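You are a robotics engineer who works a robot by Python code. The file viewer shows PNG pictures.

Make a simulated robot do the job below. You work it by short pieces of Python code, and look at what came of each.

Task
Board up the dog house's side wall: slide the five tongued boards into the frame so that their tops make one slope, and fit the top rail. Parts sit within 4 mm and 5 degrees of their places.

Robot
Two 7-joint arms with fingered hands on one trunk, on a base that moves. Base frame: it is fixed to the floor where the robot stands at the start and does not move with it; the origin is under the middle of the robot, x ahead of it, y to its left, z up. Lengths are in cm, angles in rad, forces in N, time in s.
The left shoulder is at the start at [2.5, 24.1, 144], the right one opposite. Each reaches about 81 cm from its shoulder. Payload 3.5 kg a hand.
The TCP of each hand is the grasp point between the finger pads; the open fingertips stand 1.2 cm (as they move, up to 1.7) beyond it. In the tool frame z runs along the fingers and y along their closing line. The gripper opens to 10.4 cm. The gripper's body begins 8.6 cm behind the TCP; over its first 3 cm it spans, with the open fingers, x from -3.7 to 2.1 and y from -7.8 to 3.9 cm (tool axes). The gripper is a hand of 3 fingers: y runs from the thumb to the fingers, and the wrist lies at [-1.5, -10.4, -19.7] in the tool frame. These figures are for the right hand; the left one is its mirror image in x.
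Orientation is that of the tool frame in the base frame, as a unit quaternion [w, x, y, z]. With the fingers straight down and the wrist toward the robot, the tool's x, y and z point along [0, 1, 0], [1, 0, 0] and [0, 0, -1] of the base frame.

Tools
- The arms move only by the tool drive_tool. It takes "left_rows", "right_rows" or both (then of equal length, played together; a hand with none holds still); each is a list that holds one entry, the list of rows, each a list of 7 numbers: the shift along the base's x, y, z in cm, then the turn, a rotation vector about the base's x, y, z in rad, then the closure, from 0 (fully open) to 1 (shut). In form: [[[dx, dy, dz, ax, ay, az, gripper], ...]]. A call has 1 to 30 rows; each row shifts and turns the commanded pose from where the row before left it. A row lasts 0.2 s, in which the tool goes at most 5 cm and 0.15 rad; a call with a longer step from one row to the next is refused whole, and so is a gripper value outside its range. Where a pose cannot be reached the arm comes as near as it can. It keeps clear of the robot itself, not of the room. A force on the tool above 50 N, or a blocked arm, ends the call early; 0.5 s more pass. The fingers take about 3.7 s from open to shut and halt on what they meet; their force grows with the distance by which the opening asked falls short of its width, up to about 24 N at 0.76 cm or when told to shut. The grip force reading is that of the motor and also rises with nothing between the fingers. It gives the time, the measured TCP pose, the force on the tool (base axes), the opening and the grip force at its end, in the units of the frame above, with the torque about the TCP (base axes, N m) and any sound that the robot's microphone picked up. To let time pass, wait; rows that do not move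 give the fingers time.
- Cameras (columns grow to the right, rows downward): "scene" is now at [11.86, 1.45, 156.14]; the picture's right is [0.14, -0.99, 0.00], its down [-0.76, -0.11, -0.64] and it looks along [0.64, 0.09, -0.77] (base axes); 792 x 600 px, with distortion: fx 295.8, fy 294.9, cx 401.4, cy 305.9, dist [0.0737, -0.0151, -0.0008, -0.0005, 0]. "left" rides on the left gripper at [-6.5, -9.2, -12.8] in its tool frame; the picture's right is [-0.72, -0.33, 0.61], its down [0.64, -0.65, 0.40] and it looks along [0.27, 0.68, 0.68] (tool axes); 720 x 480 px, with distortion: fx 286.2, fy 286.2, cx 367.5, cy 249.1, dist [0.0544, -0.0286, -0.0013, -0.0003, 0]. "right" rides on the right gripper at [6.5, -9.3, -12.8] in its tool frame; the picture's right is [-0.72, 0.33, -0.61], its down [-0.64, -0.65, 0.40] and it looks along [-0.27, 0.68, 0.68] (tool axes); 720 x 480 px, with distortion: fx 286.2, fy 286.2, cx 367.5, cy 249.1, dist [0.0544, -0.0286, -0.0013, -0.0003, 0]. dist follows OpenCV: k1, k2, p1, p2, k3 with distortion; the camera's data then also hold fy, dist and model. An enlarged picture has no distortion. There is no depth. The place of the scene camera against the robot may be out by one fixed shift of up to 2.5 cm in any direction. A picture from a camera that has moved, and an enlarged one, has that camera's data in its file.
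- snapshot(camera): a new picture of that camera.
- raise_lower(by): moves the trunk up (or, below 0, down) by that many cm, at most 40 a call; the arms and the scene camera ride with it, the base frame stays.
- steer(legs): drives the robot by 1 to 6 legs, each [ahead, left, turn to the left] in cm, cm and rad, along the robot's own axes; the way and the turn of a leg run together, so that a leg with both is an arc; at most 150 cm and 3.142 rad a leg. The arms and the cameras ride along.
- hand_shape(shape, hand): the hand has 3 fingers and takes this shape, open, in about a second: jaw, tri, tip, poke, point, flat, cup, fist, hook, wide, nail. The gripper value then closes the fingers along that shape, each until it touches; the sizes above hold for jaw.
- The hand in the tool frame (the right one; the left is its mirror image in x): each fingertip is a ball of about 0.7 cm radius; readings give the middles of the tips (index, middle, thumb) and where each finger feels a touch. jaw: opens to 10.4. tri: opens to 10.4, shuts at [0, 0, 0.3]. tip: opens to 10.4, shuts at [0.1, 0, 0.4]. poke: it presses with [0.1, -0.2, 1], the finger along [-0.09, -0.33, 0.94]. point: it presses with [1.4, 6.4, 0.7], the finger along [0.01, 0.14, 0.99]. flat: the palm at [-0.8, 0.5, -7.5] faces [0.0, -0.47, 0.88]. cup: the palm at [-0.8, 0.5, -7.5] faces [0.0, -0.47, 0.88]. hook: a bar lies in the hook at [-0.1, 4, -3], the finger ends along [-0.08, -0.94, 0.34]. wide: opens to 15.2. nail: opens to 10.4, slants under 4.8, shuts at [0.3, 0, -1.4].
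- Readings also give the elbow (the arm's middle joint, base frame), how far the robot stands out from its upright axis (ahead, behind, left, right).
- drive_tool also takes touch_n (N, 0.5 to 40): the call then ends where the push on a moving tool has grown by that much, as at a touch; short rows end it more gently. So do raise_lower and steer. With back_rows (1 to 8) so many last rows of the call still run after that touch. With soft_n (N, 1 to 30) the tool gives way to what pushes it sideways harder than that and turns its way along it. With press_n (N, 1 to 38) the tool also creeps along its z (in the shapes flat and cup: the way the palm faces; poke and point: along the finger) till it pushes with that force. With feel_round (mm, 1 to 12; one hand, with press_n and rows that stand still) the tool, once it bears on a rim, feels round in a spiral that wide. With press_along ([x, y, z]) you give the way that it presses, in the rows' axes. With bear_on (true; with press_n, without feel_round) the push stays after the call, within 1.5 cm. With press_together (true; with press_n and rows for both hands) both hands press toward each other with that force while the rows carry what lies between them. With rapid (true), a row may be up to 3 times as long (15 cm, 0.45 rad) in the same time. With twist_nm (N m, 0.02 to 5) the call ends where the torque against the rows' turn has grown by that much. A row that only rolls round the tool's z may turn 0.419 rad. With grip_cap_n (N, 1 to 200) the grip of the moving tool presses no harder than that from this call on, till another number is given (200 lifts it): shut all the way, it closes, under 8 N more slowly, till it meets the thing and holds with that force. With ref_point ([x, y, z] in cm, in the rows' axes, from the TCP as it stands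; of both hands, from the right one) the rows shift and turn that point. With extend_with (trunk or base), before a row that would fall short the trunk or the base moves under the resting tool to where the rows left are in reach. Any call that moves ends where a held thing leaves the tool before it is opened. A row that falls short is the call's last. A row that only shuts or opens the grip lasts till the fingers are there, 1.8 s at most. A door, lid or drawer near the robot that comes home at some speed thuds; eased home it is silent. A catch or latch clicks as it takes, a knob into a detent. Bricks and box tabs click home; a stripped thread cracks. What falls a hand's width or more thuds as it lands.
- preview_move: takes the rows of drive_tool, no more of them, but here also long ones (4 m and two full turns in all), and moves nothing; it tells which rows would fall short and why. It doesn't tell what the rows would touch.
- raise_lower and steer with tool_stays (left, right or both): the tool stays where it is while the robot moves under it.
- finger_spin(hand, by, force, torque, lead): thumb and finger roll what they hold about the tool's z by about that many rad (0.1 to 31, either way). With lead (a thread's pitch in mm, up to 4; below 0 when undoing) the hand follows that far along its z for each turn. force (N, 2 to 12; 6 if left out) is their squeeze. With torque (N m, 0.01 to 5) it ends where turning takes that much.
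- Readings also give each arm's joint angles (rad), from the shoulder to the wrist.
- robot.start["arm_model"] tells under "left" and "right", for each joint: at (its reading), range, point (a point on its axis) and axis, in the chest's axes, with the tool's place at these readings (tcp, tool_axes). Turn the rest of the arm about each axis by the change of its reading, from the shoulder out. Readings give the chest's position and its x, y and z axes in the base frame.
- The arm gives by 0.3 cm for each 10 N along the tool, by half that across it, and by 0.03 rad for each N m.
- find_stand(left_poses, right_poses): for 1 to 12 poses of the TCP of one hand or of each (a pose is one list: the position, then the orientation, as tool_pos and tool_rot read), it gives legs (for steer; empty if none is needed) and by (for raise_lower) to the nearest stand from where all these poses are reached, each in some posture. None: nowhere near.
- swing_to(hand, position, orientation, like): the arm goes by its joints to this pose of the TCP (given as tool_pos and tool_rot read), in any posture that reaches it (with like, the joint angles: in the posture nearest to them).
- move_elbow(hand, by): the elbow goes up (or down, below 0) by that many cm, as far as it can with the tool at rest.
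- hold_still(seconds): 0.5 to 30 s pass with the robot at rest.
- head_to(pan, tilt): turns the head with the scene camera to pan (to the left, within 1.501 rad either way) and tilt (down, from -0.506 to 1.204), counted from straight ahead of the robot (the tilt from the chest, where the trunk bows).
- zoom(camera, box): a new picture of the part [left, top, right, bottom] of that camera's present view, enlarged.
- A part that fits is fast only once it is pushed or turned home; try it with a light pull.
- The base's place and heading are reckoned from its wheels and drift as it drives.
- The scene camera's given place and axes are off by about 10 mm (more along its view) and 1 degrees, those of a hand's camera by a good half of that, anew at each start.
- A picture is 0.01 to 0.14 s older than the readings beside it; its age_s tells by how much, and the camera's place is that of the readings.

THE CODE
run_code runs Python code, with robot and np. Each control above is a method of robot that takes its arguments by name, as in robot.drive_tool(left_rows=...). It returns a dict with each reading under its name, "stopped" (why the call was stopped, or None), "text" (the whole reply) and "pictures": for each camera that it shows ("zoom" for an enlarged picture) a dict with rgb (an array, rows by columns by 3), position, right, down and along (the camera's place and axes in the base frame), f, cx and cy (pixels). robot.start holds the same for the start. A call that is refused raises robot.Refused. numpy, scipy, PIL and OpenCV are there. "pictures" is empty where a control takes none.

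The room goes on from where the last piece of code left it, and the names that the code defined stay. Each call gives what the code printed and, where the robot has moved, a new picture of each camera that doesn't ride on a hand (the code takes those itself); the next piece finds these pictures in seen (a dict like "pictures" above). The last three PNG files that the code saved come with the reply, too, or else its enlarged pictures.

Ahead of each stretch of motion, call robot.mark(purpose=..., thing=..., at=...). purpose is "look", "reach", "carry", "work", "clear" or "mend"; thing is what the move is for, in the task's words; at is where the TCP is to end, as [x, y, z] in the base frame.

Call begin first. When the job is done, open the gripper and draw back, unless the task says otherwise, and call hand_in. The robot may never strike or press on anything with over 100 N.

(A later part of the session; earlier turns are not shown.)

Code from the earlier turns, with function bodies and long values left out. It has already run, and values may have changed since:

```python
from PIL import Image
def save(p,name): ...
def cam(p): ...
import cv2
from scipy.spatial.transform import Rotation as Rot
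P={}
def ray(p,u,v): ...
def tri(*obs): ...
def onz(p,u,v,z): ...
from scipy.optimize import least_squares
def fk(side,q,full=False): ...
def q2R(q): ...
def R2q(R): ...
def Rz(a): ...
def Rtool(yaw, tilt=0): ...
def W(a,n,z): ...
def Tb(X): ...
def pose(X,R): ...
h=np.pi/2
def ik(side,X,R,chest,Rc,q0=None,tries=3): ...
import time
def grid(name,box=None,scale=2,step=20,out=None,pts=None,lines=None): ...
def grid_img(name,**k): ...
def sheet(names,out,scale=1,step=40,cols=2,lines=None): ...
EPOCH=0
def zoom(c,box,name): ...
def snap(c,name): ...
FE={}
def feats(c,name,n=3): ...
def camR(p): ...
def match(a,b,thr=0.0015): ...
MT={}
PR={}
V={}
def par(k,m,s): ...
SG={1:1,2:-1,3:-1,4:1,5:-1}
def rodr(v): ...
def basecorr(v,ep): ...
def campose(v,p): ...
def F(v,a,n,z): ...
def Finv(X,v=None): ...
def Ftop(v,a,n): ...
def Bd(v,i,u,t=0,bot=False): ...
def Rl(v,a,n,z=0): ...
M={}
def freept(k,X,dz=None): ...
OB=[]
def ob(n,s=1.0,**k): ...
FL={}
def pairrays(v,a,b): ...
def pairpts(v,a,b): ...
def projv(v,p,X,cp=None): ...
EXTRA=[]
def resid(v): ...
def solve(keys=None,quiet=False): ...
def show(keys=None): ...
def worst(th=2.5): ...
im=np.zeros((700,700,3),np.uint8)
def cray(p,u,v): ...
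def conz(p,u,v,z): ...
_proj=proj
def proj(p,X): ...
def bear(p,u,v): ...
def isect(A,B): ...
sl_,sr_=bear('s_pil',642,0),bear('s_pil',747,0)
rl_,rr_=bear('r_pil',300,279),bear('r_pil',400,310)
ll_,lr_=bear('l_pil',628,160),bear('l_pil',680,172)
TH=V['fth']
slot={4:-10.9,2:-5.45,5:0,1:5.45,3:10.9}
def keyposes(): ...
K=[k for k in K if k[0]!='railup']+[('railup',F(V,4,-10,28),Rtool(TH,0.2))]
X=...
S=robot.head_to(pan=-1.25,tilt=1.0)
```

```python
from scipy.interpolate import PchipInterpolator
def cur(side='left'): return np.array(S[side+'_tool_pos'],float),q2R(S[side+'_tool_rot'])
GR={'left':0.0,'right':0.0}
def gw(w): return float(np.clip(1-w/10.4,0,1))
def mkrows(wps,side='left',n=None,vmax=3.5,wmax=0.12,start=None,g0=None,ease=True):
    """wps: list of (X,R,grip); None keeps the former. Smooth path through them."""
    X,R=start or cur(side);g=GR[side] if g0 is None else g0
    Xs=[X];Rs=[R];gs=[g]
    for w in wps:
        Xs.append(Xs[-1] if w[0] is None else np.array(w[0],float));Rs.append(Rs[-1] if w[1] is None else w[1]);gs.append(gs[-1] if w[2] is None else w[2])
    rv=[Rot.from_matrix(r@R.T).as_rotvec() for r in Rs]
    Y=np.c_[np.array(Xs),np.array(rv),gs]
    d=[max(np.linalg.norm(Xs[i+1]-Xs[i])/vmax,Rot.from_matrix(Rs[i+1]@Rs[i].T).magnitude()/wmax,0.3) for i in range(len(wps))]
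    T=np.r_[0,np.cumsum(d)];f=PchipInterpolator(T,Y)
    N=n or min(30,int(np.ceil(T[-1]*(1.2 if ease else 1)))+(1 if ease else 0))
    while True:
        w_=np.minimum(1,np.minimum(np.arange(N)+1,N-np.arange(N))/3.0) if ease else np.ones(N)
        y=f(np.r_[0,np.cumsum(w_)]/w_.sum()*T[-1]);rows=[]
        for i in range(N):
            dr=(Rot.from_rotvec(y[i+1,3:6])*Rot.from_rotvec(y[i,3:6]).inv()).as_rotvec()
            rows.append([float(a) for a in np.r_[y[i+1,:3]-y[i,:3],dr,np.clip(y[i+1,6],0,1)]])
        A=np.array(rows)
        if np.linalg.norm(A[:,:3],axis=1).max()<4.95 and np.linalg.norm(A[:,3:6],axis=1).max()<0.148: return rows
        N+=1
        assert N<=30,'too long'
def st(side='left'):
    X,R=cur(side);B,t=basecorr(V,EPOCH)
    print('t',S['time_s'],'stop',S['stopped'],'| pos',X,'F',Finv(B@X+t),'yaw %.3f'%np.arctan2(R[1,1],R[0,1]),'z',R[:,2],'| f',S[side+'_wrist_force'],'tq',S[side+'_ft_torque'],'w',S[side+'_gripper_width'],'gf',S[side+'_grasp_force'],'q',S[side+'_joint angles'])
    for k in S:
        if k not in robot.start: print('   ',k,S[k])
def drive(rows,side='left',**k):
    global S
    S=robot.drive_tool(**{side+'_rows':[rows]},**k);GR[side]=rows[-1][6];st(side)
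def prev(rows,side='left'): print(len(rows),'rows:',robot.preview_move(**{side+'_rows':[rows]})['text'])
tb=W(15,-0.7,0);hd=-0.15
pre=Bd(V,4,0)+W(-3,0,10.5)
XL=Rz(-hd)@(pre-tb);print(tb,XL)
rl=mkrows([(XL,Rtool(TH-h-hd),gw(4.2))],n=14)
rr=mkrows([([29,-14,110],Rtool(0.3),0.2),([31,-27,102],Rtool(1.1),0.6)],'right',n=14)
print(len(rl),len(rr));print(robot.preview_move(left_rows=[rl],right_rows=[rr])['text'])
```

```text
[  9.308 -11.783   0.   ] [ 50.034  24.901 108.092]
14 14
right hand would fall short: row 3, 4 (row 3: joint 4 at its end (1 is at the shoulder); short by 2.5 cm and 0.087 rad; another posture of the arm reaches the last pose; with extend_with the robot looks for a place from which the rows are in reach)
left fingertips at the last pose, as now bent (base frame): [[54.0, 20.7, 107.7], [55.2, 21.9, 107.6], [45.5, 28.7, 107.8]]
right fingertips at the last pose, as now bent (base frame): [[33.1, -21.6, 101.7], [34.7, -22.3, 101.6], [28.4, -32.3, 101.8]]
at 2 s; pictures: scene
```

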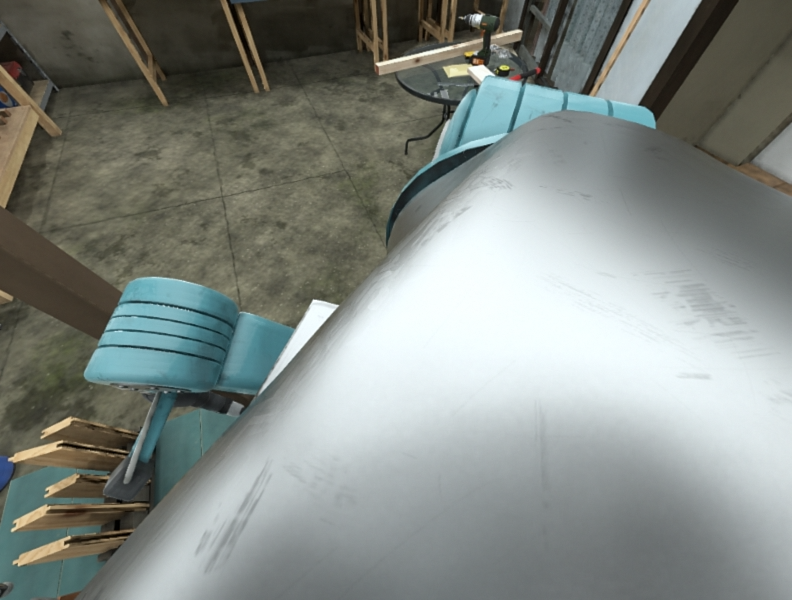

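```python
rr=mkrows([([31.5,-12,108],Rtool(0.45),0.25),([31,-27,102],Rtool(1.1),0.6)],'right',n=14)
t=robot.preview_move(left_rows=[rl],right_rows=[rr])['text'];print(t)
if 'short' not in t:
    robot.mark(purpose='reach',thing='the tallest board',at=[float(a) for a in XL])
    S=robot.head_to(pan=0.7,tilt=0.87)
    S=robot.drive_tool(left_rows=[rl],right_rows=[rr]);GR.update(left=rl[-1][6],right=rr[-1][6]);print(S['text'])
    snap('left','l1');snap('right','r1');sheet(['l1','r1'],'g1.png',step=0)
```

```text
every row is in reach
left fingertips at the last pose, as now bent (base frame): [[54.0, 20.7, 107.7], [55.2, 21.9, 107.6], [45.5, 28.7, 107.8]]
right fingertips at the last pose, as now bent (base frame): [[33.2, -21.6, 101.7], [34.7, -22.3, 101.6], [28.4, -32.3, 101.8]]
time_s: 7.5
left_tool_pos: [49.97, 24.99, 107.89]
left_tool_rot: [0.002, 0.908, 0.419, -0.001]
left_wrist_force: [-0.8, 0.8, 0.2]
left_ft_torque: [-0.02, 0.0, -0.01]
left_gripper_width: 4.05
left_grasp_force: 0.0
left_shape: jaw
left_fingertips: [[-0.56, 2.67, 0.37], [1.1, 2.67, 0.47], [0.06, -2.83, 0.28]]
left_joint angles: [0.482, 0.585, -0.354, 1.6, 0.944, -1.246, -0.391]
left_elbow: [16.57, 40.07, 122.37]
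right_tool_pos: [31.06, -26.93, 102.03]
right_tool_rot: [0.0, 0.233, 0.972, -0.001]
right_wrist_force: [0.4, 0.9, 0.0]
right_ft_torque: [-0.02, 0.02, -0.01]
right_gripper_width: 4.04
right_grasp_force: 0.1
right_shape: jaw
right_fingertips: [[0.64, 2.69, 0.34], [-1.06, 2.87, 0.38], [0.04, -2.82, 0.27]]
right_joint angles: [-0.154, 0.944, -0.232, 2.016, 1.255, -0.997, -0.747]
right_elbow: [1.99, -48.03, 125.4]
left joints allow a turn about the tool's z of: [1.571, -3.316]
right joints allow a turn about the tool's z of: [1.92, -3.665]
trunk travel left (down, up): [-53.4, 22.0]
robot x, y, heading: [0.13, 0.16, 0.0]
stands out: [56.1, 24.0, 47.1, 55.8]
chest position: [0.51, 0.04, 143.91]
chest axes: [[0.9999, 0.0, -0.0148], [0.0, 1.0, 0.0], [0.0148, 0.0, 0.9999]]
head pan, tilt: [0.7, 0.871]
at 7 s; pictures: scene, g1.png
```

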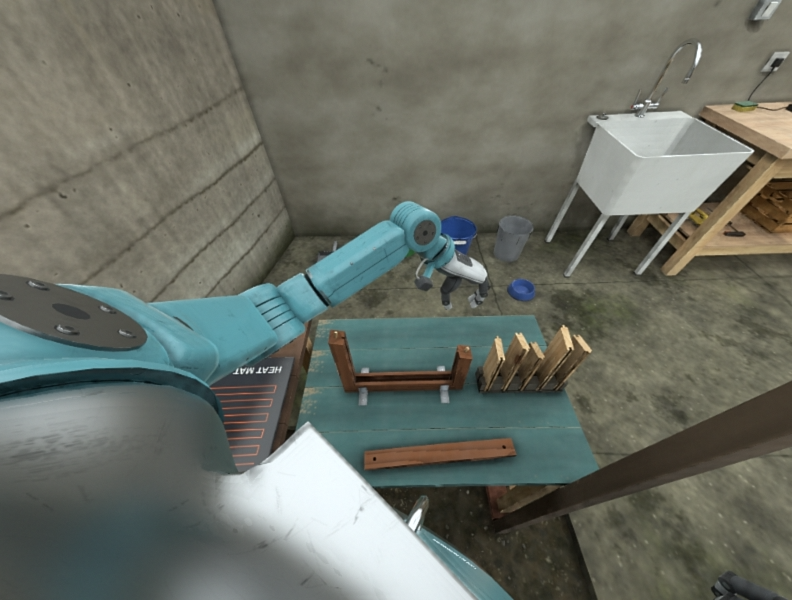

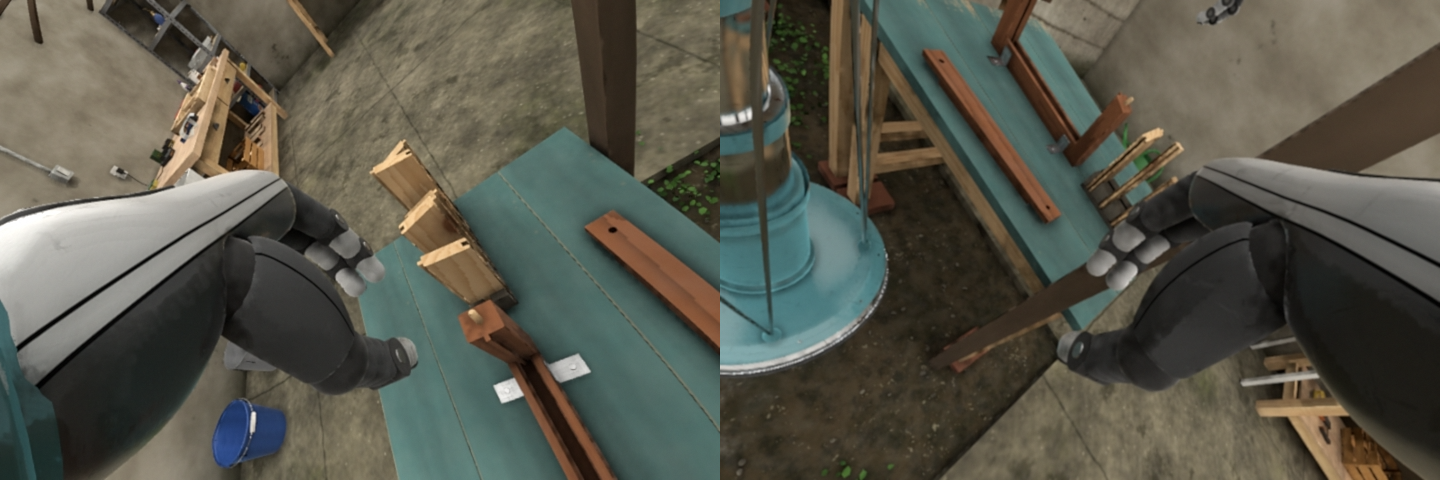

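```python
def zat(c,X,name,mag=6,ref=None):
    """enlarged picture about world point X"""
    p=P[ref] if ref else snap(c,'_tmp')
    u,v=proj(p,X)[0];Wd,H=(792,600) if c=='scene' else (720,480)
    w_,h_=Wd/mag,H/mag;x0=np.clip(u-w_/2,0,Wd-w_);y0=np.clip(v-h_/2,0,H-h_)
    return zoom(c,[x0,y0,x0+w_,y0+h_],name)
snap('scene','s1')
feats('scene','S1');feats('left','L1');feats('right','R1')
def addm(*prs,cap=250):
    for a,b in prs:
        xa,xb=match(a,b);n=len(xa)
        if n>cap: i=np.random.default_rng(0).choice(n,cap,replace=False);xa,xb=xa[i],xb[i]
        if n>=25: MT[a,b]=(xa,xb)
        print(a,b,n,end='; ')
addm(('L0','L1'),('S1','L1'),('S0','L1'),('R0','L1'),('R0','R1'),('S1','R1'),('S1','L0'),('S1','R0'),('L0','R1'),('S0','S1'))
solve();show([k for k in PR if k[:4] in('scen','left','righ')]+['zt','fx','fy','fth'])
zat('scene',F(V,-13,0,20),'s1_L',6,'s1');zat('scene',F(V,13,0,10),'s1_R',6,'s1');zat('scene',Bd(V,3,0)-[0,0,6],'s1_b',6,'s1');zat('scene',Rl(V,0,0),'s1_r',4.5,'s1')
zat('left',Ftop(V,15,0),'l1_p',6,'l1');zat('left',F(V,11,0,2),'l1_p2',5,'l1');zat('left',Bd(V,4,0),'l1_b4',6,'l1');zat('left',(Bd(V,1,0)+Bd(V,2,0))/2,'l1_b12',6,'l1')
sheet(['s1_L','s1_R','s1_b','s1_r'],'g1.png');sheet(['l1_p','l1_p2','l1_b4','l1_b12'],'g2.png')
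zat('right',Rl(V,14,0),'r1_r1',6,'r1');zat('right',Rl(V,-13,0),'r1_r2',6,'r1');zat('right',F(V,14,0,10),'r1_p',5,'r1');zat('right',F(V,-13,0,8),'r1_L',5,'r1')
sheet(['r1_r1','r1_r2','r1_p','r1_L'],'g3.png')
```

```text
L0 L1 320; S1 L1 130; S0 L1 919; R0 L1 411; R0 R1 297; S1 R1 500; S1 L0 782; S1 R0 422; L0 R1 322; S0 S1 1408; cost 605.8649821296397 4606
scene_t0 -0.090(0.037), scene_r0 0.006(0.000), scene_t1 -0.077(0.200), scene_r1 -0.014(0.000), scene_t2 -0.479(0.235), scene_r2 -0.008(0.000), left_t0 -0.178(0.188), left_r0 -0.017(0.000), left_t1 -0.301(0.128), left_r1 -0.006(0.000), left_t2 -0.163(0.208), left_r2 -0.026(0.000), right_t0 0.159(0.190), right_r0 0.008(0.000), right_t1 0.563(0.125), right_r1 -0.017(0.000), right_t2 0.818(0.208), right_r2 -0.008(0.000), zt 72.964(0.332), fx 39.682(0.063), fy 32.781(0.079), fth 0.738(0.002)
at 7 s; pictures: g1.png, g2.png, g3.png
```

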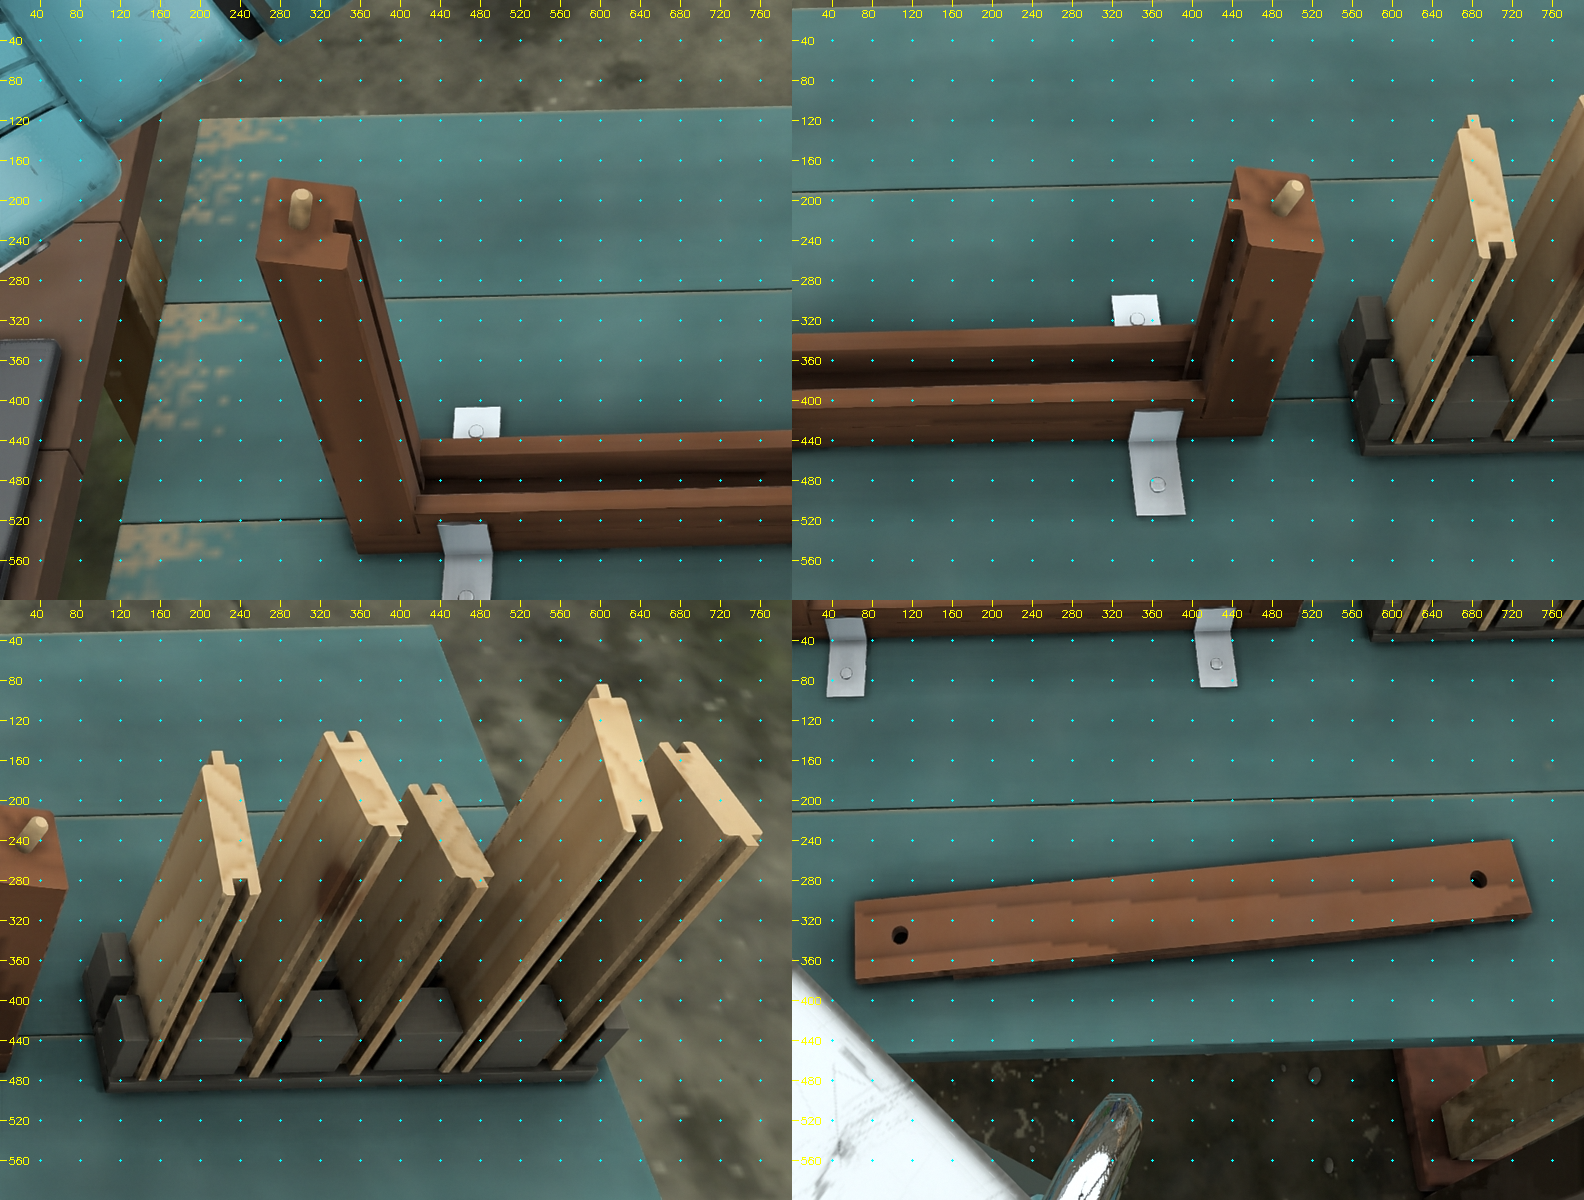

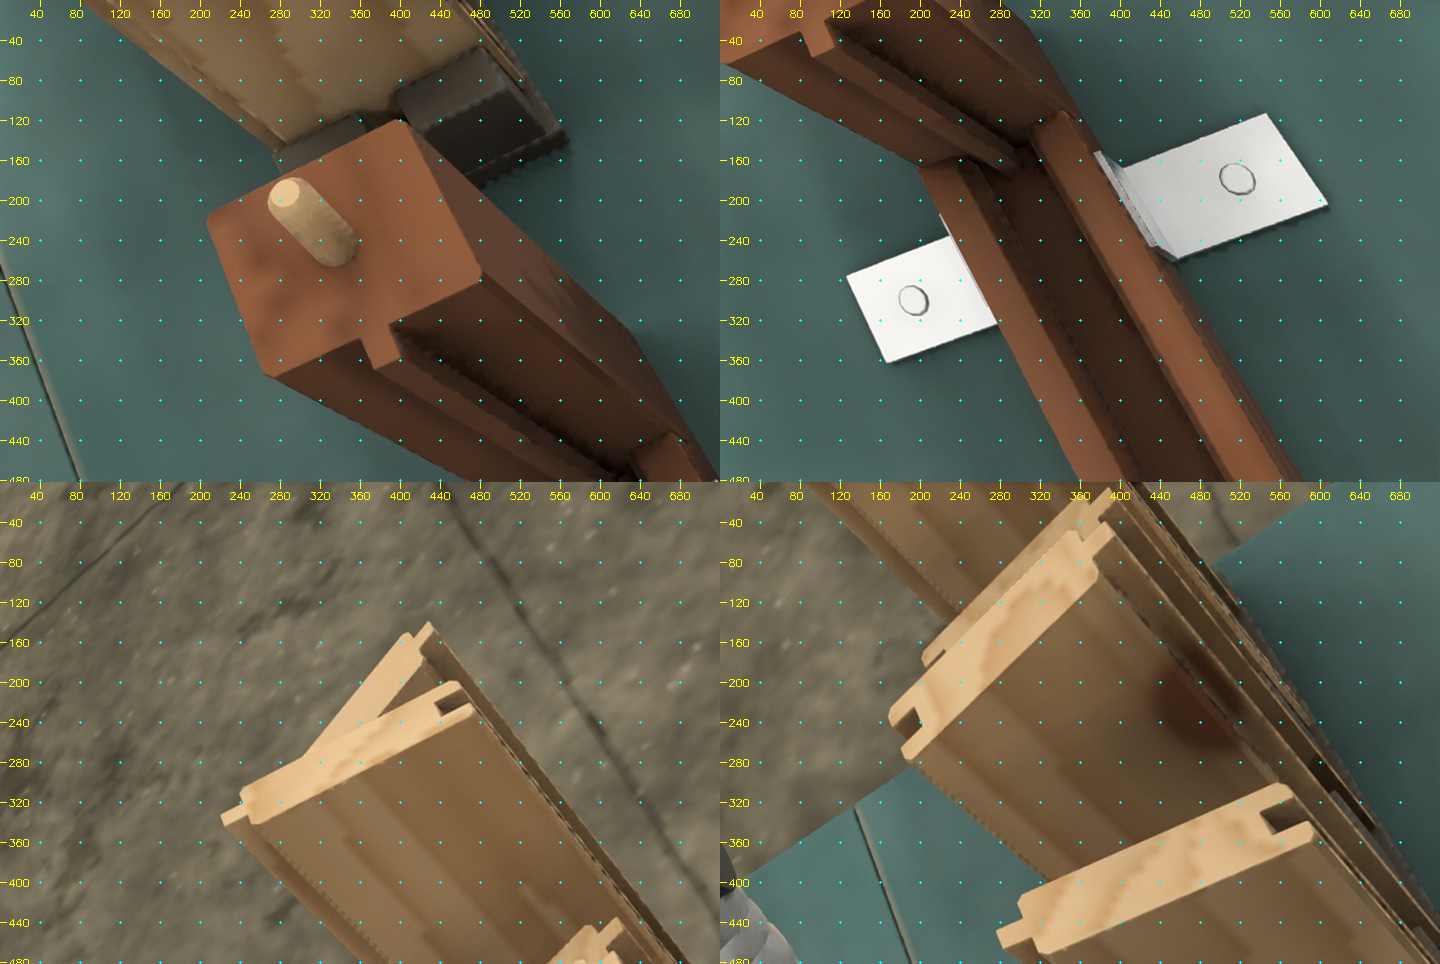

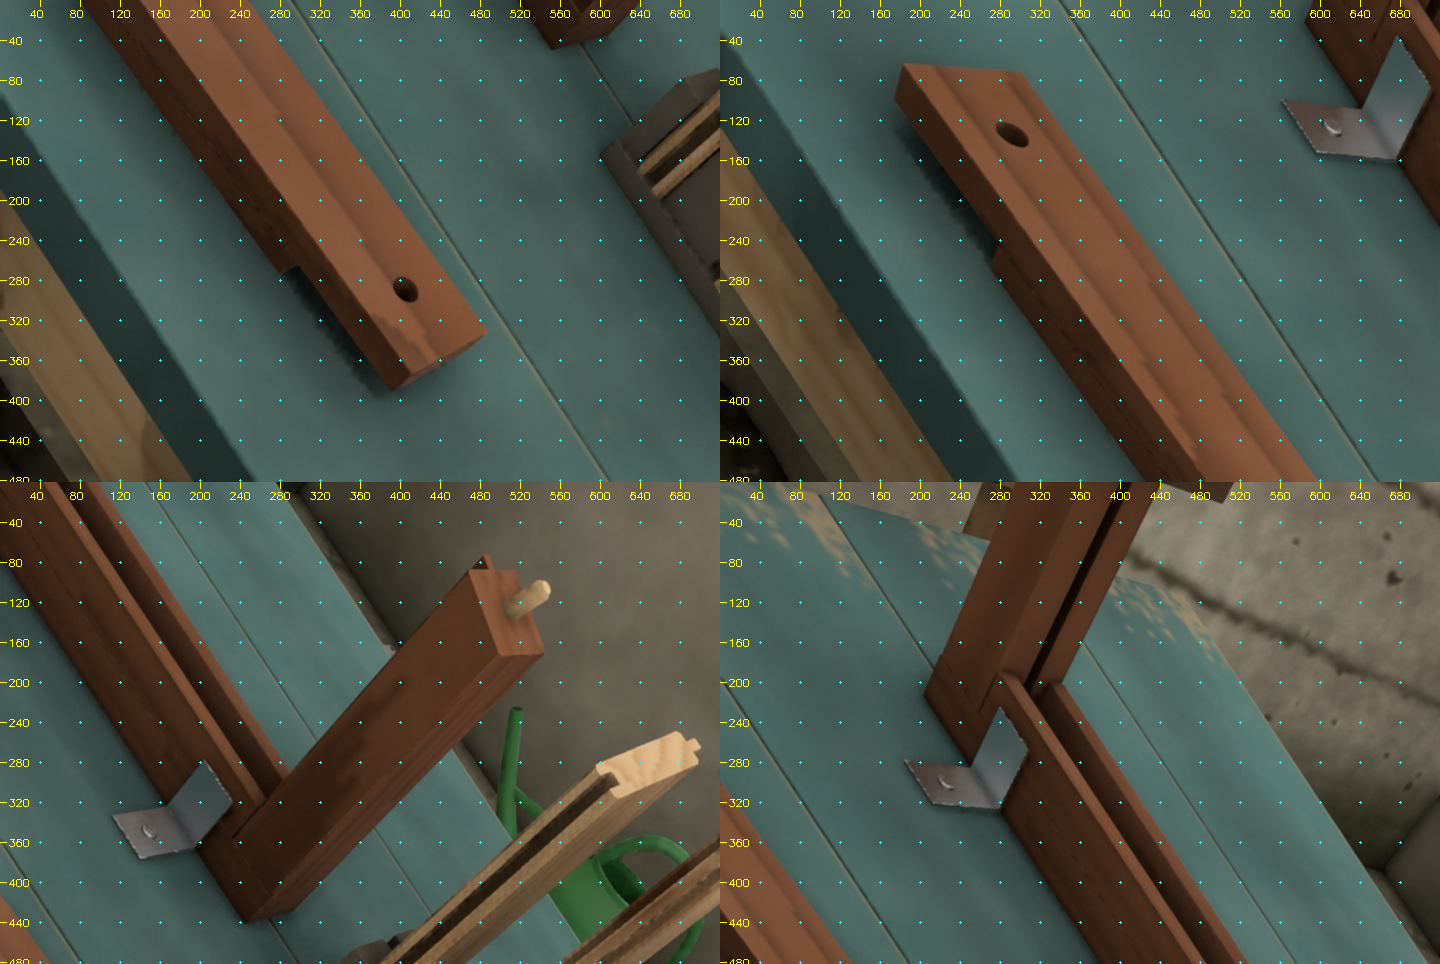

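```python
def view(w,names,st_=0.08,sr=0.002):
    for i in range(3): par(f'{w}_t{i}',0,st_);par(f'{w}_r{i}',0,sr)
    for n in names: P[n]['vw']=w
    if w in FE: FE[w]['p']['vw']=w
def pre_(*pf): return [n for n in P if any(n==a or n.startswith(a+'_') for a in pf)]
view('S0',pre_('s','s0'));view('L0',pre_('l','l0'));view('R0',pre_('r','r0'))
view('S1',pre_('s1'));view('L1',pre_('l1'));view('R1',pre_('r1'))
MT.pop(('S0','S1'))
for k in MT:
    xa,xb=MT[k]
    if len(xa)>150: i=np.random.default_rng(0).choice(len(xa),150,replace=False);MT[k]=(xa[i],xb[i])
for k in ('k5','k6','k7','k8'): freept(k,[29,37,74],0.15)
ob('s1_L',1.5,Lof=(268,177),Lif=(356,187),Lin=(347,269),Lon=(256,260),Ld=(302,195),Lg=(333.5,226),Lbase=(358,553),k7=(500.5,406.5),k8=(455,408))
ob('s1_R',1.5,Rif=(443,167),Rof=(516,175),Ron=(533,252),Rin=(457,245),Rt=(437.5,203.5),Rd=(505,186),Rbase=(472,434),k1=(394,514),k2=(345,516),k3=(365,294),k4=(320,295.5),T1=(681,115),G1=(703,242))
ob('s1_b',1.2,T1=(217,151),G1=(239,278),T2=(395,236),G2=(346,141.5),T3=(482,287),G3=(429,194.5),T4=(602.5,84),G4=(639,214),T5=(752.5,244),G5=(683,151),tc=(432,25),Tb2=(254,477),Tb3=(355,474),Tb5=(556,469),Gb4=(455,471.5),Gb1=(153,479.5))
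ob('s1_r',1.2,railLf=(63,301),railLn=(63,379),railLh=(108,335),railRf=(719,239),railRn=(740,311),railRh=(686.5,279),k1=(445,86),k2=(409,87.5),k5=(72,96),k6=(35,97))
ob('l1_p',3,Rif=(264,379),Rof=(204,216),Ron=(406,116),Rin=(485,279),Rt=(387,363),Rd=(285,193))
ob('l1_p2',1.5,k1=(546,113),k2=(608,204),k3=(127,276),k4=(167,362))
ob('l1_b4',2,T4=(223,339),G4=(437,227),T5=(431,143))
ob('l1_b12',2,T1=(280,459),G1=(545,342),T2=(389,47),G2=(198,233))
ob('r1_r1',2,railRf=(487,332),railRn=(412,373),railRh=(405.5,289))
ob('r1_r2',2,railLf=(301,72),railLn=(184,63),railLh=(292,134.5),k6=(562,100),k5=(597,152))
ob('r1_p',2,Rin=(470,87),Ron=(498,174),Rof=(544,171),Rd=(544,107),k2=(113,334),k1=(139,376),Rbase=(247,441),T1=(698,261),G1=(614,295))
ob('r1_L',2,Lbase=(204,213))
import os
os.environ['OMP_NUM_THREADS']='1'
t0=time.time();solve();print(time.time()-t0)
show([k for k in PR if k[0]!='k']);worst()
X=np.vstack([pairpts(V,*k) for k in MT]);X=X[(X[:,2]<10)&(X[:,2]>-3)&(X[:,0]>90)&(X[:,0]<300)]
print(least_squares(lambda c:np.c_[X[:,:2],np.ones(len(X))]@c-X[:,2],[0,0,4],loss='cauchy',f_scale=0.4).x)
```

```text
cost 126.58635832011821 2220
11.962048768997192
scene_t0 -0.601(0.145), scene_r0 0.006(0.002), scene_t1 -0.617(0.226), scene_r1 -0.006(0.002), scene_t2 -0.516(0.285), scene_r2 0.001(0.003), left_t0 -0.639(0.214), left_r0 -0.008(0.002), left_t1 -0.485(0.175), left_r1 -0.001(0.002), left_t2 -0.001(0.228), left_r2 -0.018(0.003), right_t0 -0.009(0.211), right_r0 0.001(0.002), right_t1 0.308(0.163), right_r1 -0.011(0.002), right_t2 0.707(0.227), right_r2 0.001(0.003), zf 0.000(0.300), zt 72.728(0.355), sl 0.248(0.002), w 5.542(0.037), tl 0.607(0.020), gd 0.663(0.022), fx 40.386(0.161), fy 33.245(0.171), fth 0.725(0.003), g 14.164(0.051), pw 3.331(0.020), pd 3.906(0.029), H 22.055(0.090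), dh 1.869(0.035), zr 73.869(0.364), rx 31.511(0.129), ry 13.833(0.126), rth 0.790(0.003), rz 74.932(0.348), rL 18.942(0.066), rw 3.949(0.028), rh 16.465(0.059), b1x 56.328(0.132), b1y 14.867(0.129), b1z 92.289(0.328), b1th 0.000(0.004), b2x 60.076(0.133), b2y 11.522(0.125), b2z 95.120(0.325), b2th 0.000(0.004), b3x 63.401(0.142), b3y 7.815(0.124), b3z 90.860(0.335), b3th 0.002(0.005), b4x 66.253(0.138), b4y 3.677(0.123), b4z 96.529(0.325), b4th -0.000(0.004), b5x 70.010(0.145), b5y 0.359(0.127), b5z 93.718(0.329), b5th 0.001(0.005), tcx 91.154(0.230), tcy 14.811(0.196), daR 15.853(0.061), daL 16.093(0.066), S0_t0 -0.166(0.071), S0_r0 -0.000(0.001), S0_t1 0.014(0.071), S0_r1 0.000(0.001), S0_t2 -0.009(0.059), S0_r2 0.000(0.001), L0_t0 -0.143(0.068), L0_r0 -0.001(0.001), L0_t1 0.134(0.068), L0_r1 0.000(0.001), L0_t2 -0.075(0.059), L0_r2 0.001(0.001), R0_t0 0.077(0.073), R0_r0 0.000(0.001), R0_t1 0.069(0.073), R0_r1 0.000(0.001), R0_t2 0.030(0.064), R0_r2 0.001(0.001), S1_t0 0.148(0.070), S1_r0 0.000(0.001), S1_t1 0.078(0.072), S1_r1 -0.000(0.001), S1_t2 0.012(0.059), S1_r2 0.000(0.001), L1_t0 0.038(0.068), L1_r0 0.000(0.001), L1_t1 -0.201(0.070), L1_r1 -0.000(0.001), L1_t2 0.095(0.059), L1_r2 -0.000(0.001), R1_t0 0.041(0.073), R1_r0 0.000(0.001), R1_t1 -0.098(0.074), R1_r1 0.000(0.001), R1_t2 -0.049(0.064), R1_r2 -0.001(0.001)
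[0.001 0.002 0.804]
at 7 s; pictures: none, as the robot has not moved
```

```python
def setfloor():
    for k in MT:
        X=pairpts(V,*k);T=np.array([Tb(x) for x in X])
        m=(np.abs(X[:,2]-V['zf']-0.3)<2.0)&(T[:,1]<150)&(np.linalg.norm(X[:,:2],axis=1)>70)
        if m.sum()>5: FL[k]=m
setfloor();print({k:int(m.sum()) for k,m in FL.items()})
PR['zf']=(0,3);solve();show(['zf','zt','w','g','rw'])
PR['zf']=(0,0.1)
LOB=[]
def lob(n,a,b,pts,s=1.5):
    LOB.append((n,a,b,np.array(pts,float),s))
def lres(v):
    r=[np.zeros(0)]
    for n,a,b,pts,s in LOB:
        A,B=projv(v,P[n],np.array([M[a](v),M[b](v)]));d=(B-A)/np.linalg.norm(B-A)
        r.append(((pts-A)@[-d[1],d[0]])/s)
    return np.concatenate(r)
EXTRA.append(lres)
solve();show([k for k in PR if k[0] not in 'kSLR']);worst()
def ctri(*obs):
    A=np.zeros((3,3));b=np.zeros(3);rs=[]
    for p,u,v in obs:
        o,d=cray(p,u,v);Mx=np.eye(3)-np.outer(d,d);A+=Mx;b+=Mx@o;rs.append((o,Mx))
    X=np.linalg.solve(A,b);return X
print('lip near inner R',Finv(ctri(('l1_p2',311,130),('l_p2',303,173),('r_p2',405,185))))
print('lip far outer R',Finv(ctri(('l1_p2',199,170),('l_p2',208,154),('r_p2',375,88))))
print('lip far inner R',Finv(ctri(('l1_p2',238,165),('l_p2',235,166),('r_p2',376,118))))
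print('lip near inner L',Finv(ctri(('s1_L',417,495),('r1_L',298,193))))
def onplane(p,u,v,X0,nrm):
    o,d=cray(p,u,v);return o+d*((X0-o)@nrm)/(d@nrm)
def Rinv(X): 
    t=V['rth'];x,y=X[0]-V['rx'],X[1]-V['ry'];return np.array([x*np.sin(t)-y*np.cos(t),x*np.cos(t)+y*np.sin(t),X[2]-V['rz']])
nr=Rl(V,0,1)-Rl(V,0,0)
for a in [('r1_r1',395,391),('r1_r1',299,265),('r1_r1',282,272),('r1_r2',175,98),('r1_r2',274,243),('r1_r2',271,268)]: print(Rinv(onplane(*a,Rl(V,0,-V['rw']/2),nr)))
grid('l1_p2',[120,60,620,480],2,out='g1.png')
grid('s1_L',[240,160,440,300],5,out='g2.png')
```

```text
{('S0', 'L0'): 52, ('S0', 'R0'): 51, ('L0', 'R0'): 41, ('L0', 'L1'): 115, ('S1', 'L1'): 75, ('S0', 'L1'): 115, ('R0', 'L1'): 81, ('R0', 'R1'): 46, ('S1', 'R1'): 61, ('S1', 'L0'): 68, ('S1', 'R0'): 61, ('L0', 'R1'): 55}
cost 138.48280416197576 3041
zf 0.772(0.553), zt 72.710(0.349), w 5.543(0.037), g 14.160(0.050), rw 3.948(0.028)
cost 139.41837539245606 3041
scene_t0 -0.679(0.134), scene_r0 0.006(0.002), scene_t1 -0.506(0.210), scene_r1 -0.006(0.002), scene_t2 -0.468(0.283), scene_r2 0.001(0.003), left_t0 -0.521(0.199), left_r0 -0.008(0.002), left_t1 -0.309(0.120), left_r1 -0.000(0.002), left_t2 0.133(0.206), left_r2 -0.018(0.003), right_t0 -0.175(0.171), right_r0 0.001(0.002), right_t1 0.433(0.137), right_r1 -0.011(0.002), right_t2 0.801(0.216), right_r2 0.001(0.002), zf 0.024(0.098), zt 72.312(0.193), sl 0.248(0.002), w 5.561(0.035), tl 0.609(0.020), gd 0.666(0.022), fx 40.365(0.159), fy 33.371(0.130), fth 0.726(0.003), g 14.209(0.035), pw 3.343(0.018), pd 3.921(0.028), H 22.137(0.067), dh 1.876(0.035), zr 73.446(0.194), rx 31.458(0.120), ry 13.888(0.109), rth 0.790(0.003), rz 74.540(0.199), rL 19.003(0.045), rw 3.961(0.027), rh 16.518(0.041), b1x 56.366(0.125), b1y 14.937(0.112), b1z 91.941(0.214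), b1th 0.001(0.004), b2x 60.128(0.124), b2y 11.582(0.113), b2z 94.782(0.217), b2th 0.000(0.004), b3x 63.464(0.130), b3y 7.861(0.116), b3z 90.507(0.217), b3th 0.002(0.005), b4x 66.328(0.122), b4y 3.712(0.118), b4z 96.196(0.218), b4th 0.000(0.004), b5x 70.099(0.126), b5y 0.383(0.124), b5z 93.374(0.215), b5th 0.001(0.005), tcx 91.290(0.196), tcy 14.879(0.186), daR 15.903(0.044), daL 16.145(0.052)
lip near inner R [14.051 -1.041  4.386]
lip far outer R [13.682  1.681  4.923]
lip far inner R [13.623  0.845  4.696]
lip near inner L [-14.118  -1.051   4.422]
[19.046 -1.981 -1.084]
[14.01  -1.981 -1.242]
[13.754 -1.981 -2.086]
[-18.947  -1.981  -1.162]
[-13.862  -1.981  -1.405]
[-13.683  -1.981  -2.188]
at 7 s; pictures: g1.png, g2.png
```

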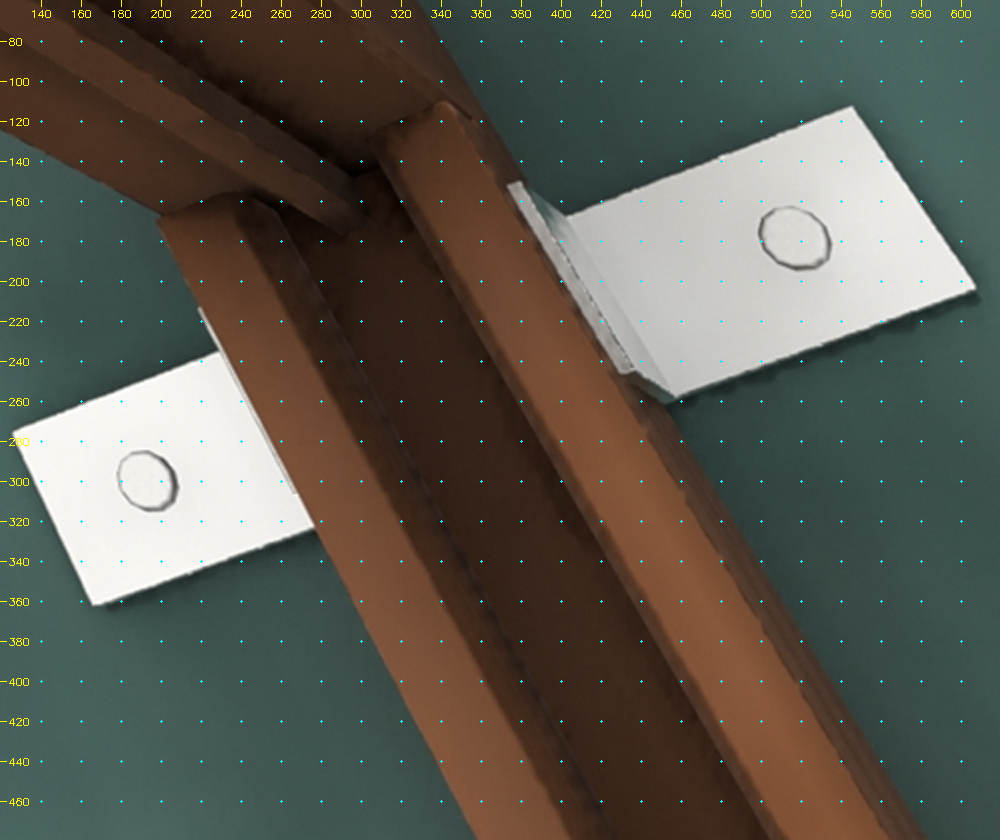

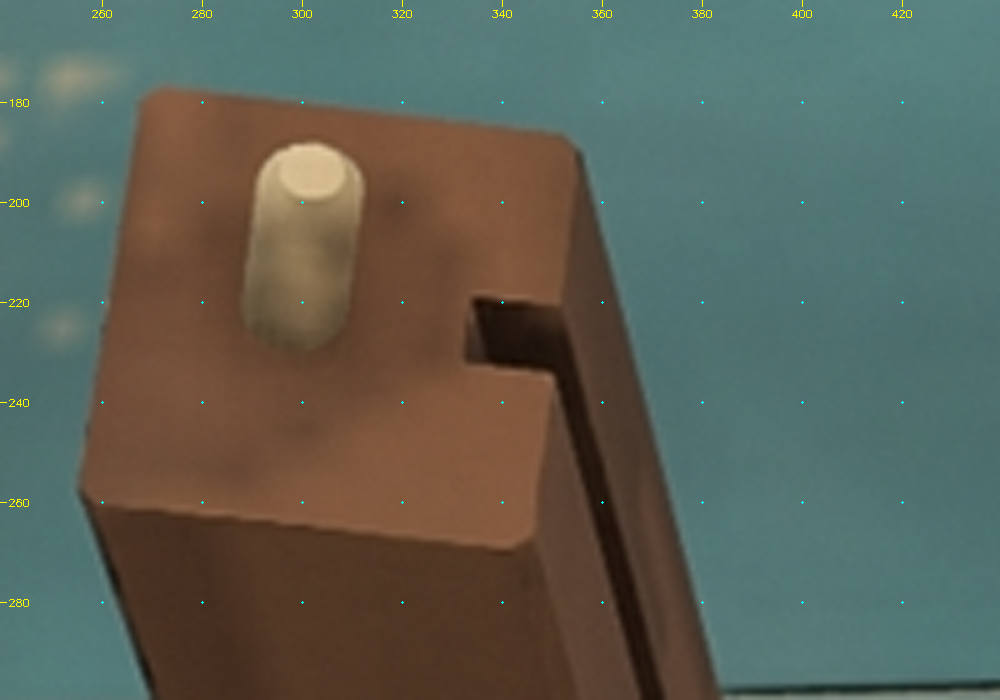

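```python
TH=V['fth']
slot={4:-11.36,2:-5.7,5:-0.05,1:5.6,3:11.3}
K=[k for k in keyposes() if k[0]!='railup']+[('railup',F(V,2,-7,27),Rtool(TH,0.2))]
for (da_,dn_,hd_,dz) in [(15,-0.5,-0.15,0),(18,-0.5,-0.15,0),(18,-0.5,-0.2,0),(20,-0.5,-0.15,0),(17,-0.5,-0.15,-4),(20,-0.5,0,-5),(20,-0.5,-0.07,-3)]:
    b=W(da_,dn_,0);ch=np.array([0.55+b[0],b[1],144+dz]);Rc=Rz(hd_);out=[]
    for k,X,R in K:
        q,e,m=ik('left',X,R,ch,Rc,tries=2);out.append((round(m-e,2),k))
    print(da_,dn_,hd_,dz,[(float(a),b) for a,b in sorted(out)[:6]])
print('table edge',[Tb(conz(*a,V['zt'])) for a in [('s_r1',450,597),('s_r1',790,348),('s_r2',500,500)]])
print('foot',Tb(conz('r1',885,207,0)) if 0 else '',[Tb(conz('r1',u,v,0)) for u,v in [(172,208),(150,216),(232,372),(215,368)]])
sl_,sr_=bear('s_pil',642,0),bear('s_pil',747,0);rl_,rr_=bear('r1',600,122),bear('r1',680,145);ll_,lr_=bear('l1',578,60),bear('l1',636,60)
print([Tb(np.r_[isect(a,b),0]) for a in (sl_,sr_) for b in (ll_,lr_)])
print('rack block top',Finv(ctri(('s_b',290,504),('s1_b',255,433))),Finv(onplane('s_b',290,504,Bd(V,2,2.6),W(0,1,0))),Finv(onplane('s_b',290,541,Bd(V,2,2.6),W(0,1,0))))
for i in range(1,6): print(i,Finv(Bd(V,i,0)))
print('rail',Finv(Rl(V,0,0)))
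```

```text
15 -0.5 -0.15 0 [(-0.35, 'b5 pick'), (0.24, 'railup'), (0.39, 'b2 in'), (0.4, 'b3 in'), (0.4, 'b3 over'), (0.4, 'b5 in')]
18 -0.5 -0.15 0 [(0.23, 'railup'), (0.37, 'b2 in'), (0.39, 'b3 in'), (0.39, 'b5 in'), (0.4, 'b2 over'), (0.4, 'rail over')]
18 -0.5 -0.2 0 [(0.21, 'railup'), (0.37, 'b2 in'), (0.38, 'rail over'), (0.39, 'b4 in'), (0.39, 'b4 over'), (0.39, 'b5 in')]
20 -0.5 -0.15 0 [(0.23, 'railup'), (0.38, 'b2 in'), (0.38, 'b3 in'), (0.39, 'b5 in'), (0.4, 'b5 over'), (0.4, 'rail over')]
17 -0.5 -0.15 -4 [(0.1, 'railup'), (0.28, 'rail over'), (0.35, 'b1 over'), (0.35, 'b3 over'), (0.37, 'b4 over'), (0.39, 'b2 over')]
20 -0.5 0 -5 [(0.12, 'railup'), (0.32, 'rail over'), (0.36, 'b2 in'), (0.38, 'b5 in'), (0.39, 'b1 over'), (0.39, 'b5 over')]
20 -0.5 -0.07 -3 [(0.15, 'railup'), (0.34, 'rail over'), (0.37, 'b2 in'), (0.39, 'b3 over'), (0.39, 'b5 in'), (0.39, 'b5 over')]
table edge [array([17.379, 26.325, 72.312]), array([36.685, 26.428, 72.312]), array([-2.435, 26.474, 72.312])]
foot  [array([-15.965,  38.236,   0.   ]), array([-14.996,  30.481,  -0.   ]), array([47.44, 24.9 ,  0.  ]), array([42.943, 21.42 ,  0.   ])]
[array([42.989, 26.525,  0.   ]), array([37.091, 23.9  ,  0.   ]), array([49.493, 22.96 ,  0.   ]), array([41.543, 20.606,  0.   ])]
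rack block top [28.403 -2.934  5.51 ] [28.834 -2.275  3.977] [28.772 -2.275  0.176]
1 [24.408 -0.263 19.629]
2 [29.414  0.325 22.47 ]
3 [34.411  0.351 18.195]
4 [39.417 -0.26  23.884]
5 [44.409  0.352 21.062]
rail [  8.664 -19.592   2.228]
at 7 s; pictures: none, as the robot has not moved
```

```python
tb=W(18,-0.9,0);hd=-0.15;leg=Rz(-hd/2)@tb;print(leg)
robot.mark(purpose='reach',thing='the tallest board',at=[64.6,3.2,108])
S=robot.steer(legs=[[float(leg[0]),float(leg[1]),hd]]);print(S['text'])
EPOCH=1;par('e1x',0,1);par('e1y',0,1);par('e1th',0,0.02)
snap('scene','s2');snap('left','l2');snap('right','r2');sheet(['l2','r2'],'g1.png',step=0)
```

```text
[ 12.294 -13.179   0.   ]
time_s: 9.3
left_tool_pos: [64.38, 2.45, 107.86]
left_tool_rot: [0.001, 0.938, 0.348, -0.001]
left_wrist_force: [0.5, 1.1, 0.7]
left_ft_torque: [0.05, -0.01, -0.01]
left_gripper_width: 4.13
left_grasp_force: 0.1
left_shape: jaw
left_fingertips: [[-0.66, 2.86, 0.4], [1.13, 2.8, 0.42], [0.06, -2.83, 0.28]]
left_joint angles: [0.482, 0.585, -0.354, 1.6, 0.942, -1.246, -0.389]
left_elbow: [33.53, 22.48, 122.16]
right_tool_pos: [37.67, -45.82, 102.02]
right_tool_rot: [-0.002, 0.306, 0.952, -0.001]
right_wrist_force: [1.0, 0.1, 0.5]
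right_ft_torque: [0.03, -0.01, 0.01]
right_gripper_width: 4.13
right_grasp_force: 0.0
right_shape: jaw
right_fingertips: [[0.62, 2.78, 0.38], [-1.06, 2.87, 0.38], [0.04, -2.82, 0.27]]
right_joint angles: [-0.154, 0.944, -0.234, 2.019, 1.251, -0.998, -0.742]
right_elbow: [6.16, -62.6, 125.36]
trunk travel left (down, up): [-53.4, 22.0]
robot x, y, heading: [11.08, -14.75, -0.152]
stands out: [56.2, 24.0, 47.1, 55.9]
chest position: [11.68, -14.59, 143.82]
chest axes: [[0.9883, -0.1517, -0.0153], [0.1517, 0.9884, 0.0007], [0.015, -0.003, 0.9999]]
head pan, tilt: [0.7, 0.871]
at 9 s; pictures: scene, g1.png
```

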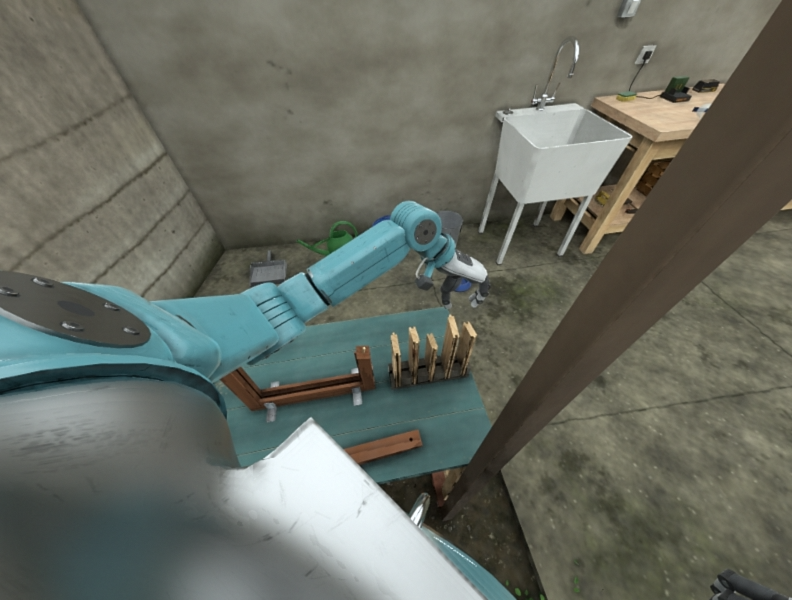

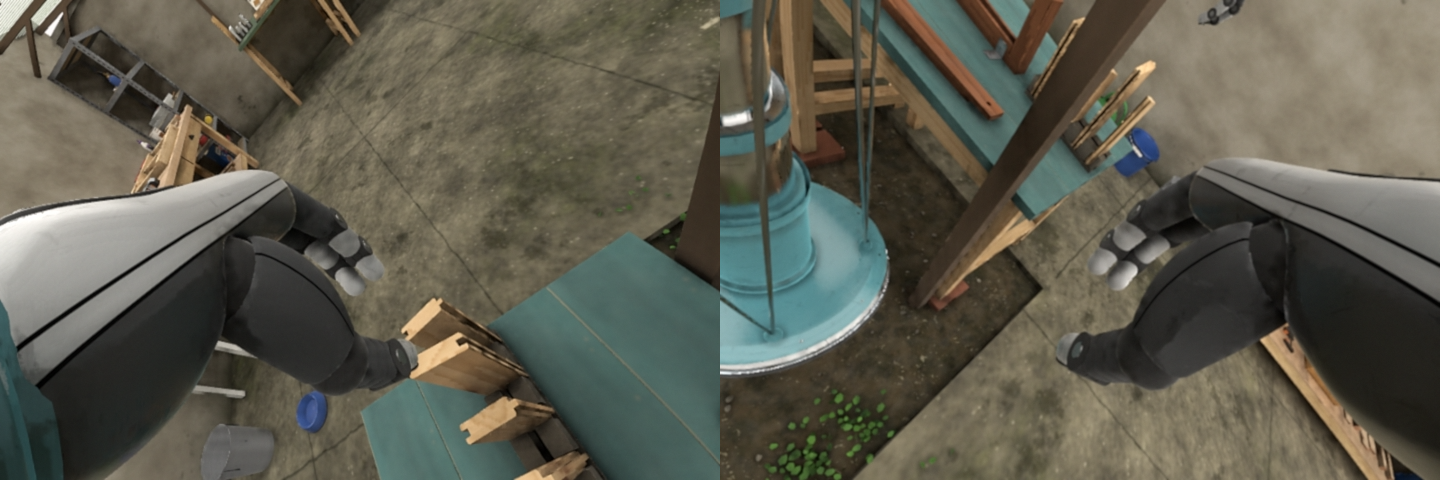

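```python
feats('scene','S2');feats('left','L2')
zat('left',(Bd(V,4,0)+Bd(V,5,0))/2,'l2_b45',5,'l2');zat('left',Bd(V,3,0),'l2_b3',5,'l2')
zat('scene',Bd(V,3,0)-[0,0,6],'s2_b',6,'s2');zat('scene',F(V,3,0,6),'s2_F',5.5,'s2')
view('S2',pre_('s2'));view('L2',pre_('l2'))
addm(('S2','S1'),('S2','L0'),('S2','L1'),('L2','L1'),('L2','S0'),('L2','S2'),cap=150)
solve(['e1x','e1y','e1th']);show(['e1x','e1y','e1th'])
def boardlines(f,col=(0,255,0),L=None,t=0.8):
    w=V['w']/2;tl=V['tl'];gd=V['gd']
    o=[(w,t),(w,.25),(w+tl,.25),(w+tl,-.25),(w,-.25),(w,-t),(-w,-t),(-w,-.33),(-w+gd,-.33),(-w+gd,.33),(-w,.33),(-w,t)]
    ls=[(f(*o[i],False),f(*o[i-1],False),col) for i in range(12)]
    if L:
        ls+=[(f(*o[i],True),f(*o[i-1],True),col) for i in range(12)]+[(f(*o[i],True),f(*o[i],False),col) for i in (0,2,3,5,6,11)]
    return ls
def framelines():
    ls=[]
    for S_ in 'LR':
        c=[M[S_+k](V) for k in ('if','of','on','in')];ls+=[(c[i],c[i-1]) for i in range(4)]
    g=V['g']
    for n in (-1.05,1.05): ls.append((F(V,-g,n,4.45),F(V,g,n,4.45)))
    for n in (-.33,.33): ls.append((F(V,-g,n,4.45),Ftop(V,-g,n)))
    for n in (-.25,.25): ls.append((F(V,g-V['tl'],n,4.45),Ftop(V,g-V['tl'],n)))
    return ls
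LN=framelines()+sum([boardlines(lambda u,t,b,i=i:Bd(V,i,u,t,b)) for i in range(1,6)],[])
sheet(['l2_b45','l2_b3','s2_b','s2_F'],'g1.png',lines=LN);sheet(['l2_b45','l2_b3','s2_b','s2_F'],'g2.png')
```

```text
S2 S1 1127; S2 L0 545; S2 L1 207; L2 L1 1822; L2 S0 748; L2 S2 315; cost 233.72691147096563 3828
e1x 0.231(0.020), e1y 0.136(0.042), e1th -0.001(0.000)
at 9 s; pictures: g1.png, g2.png
```

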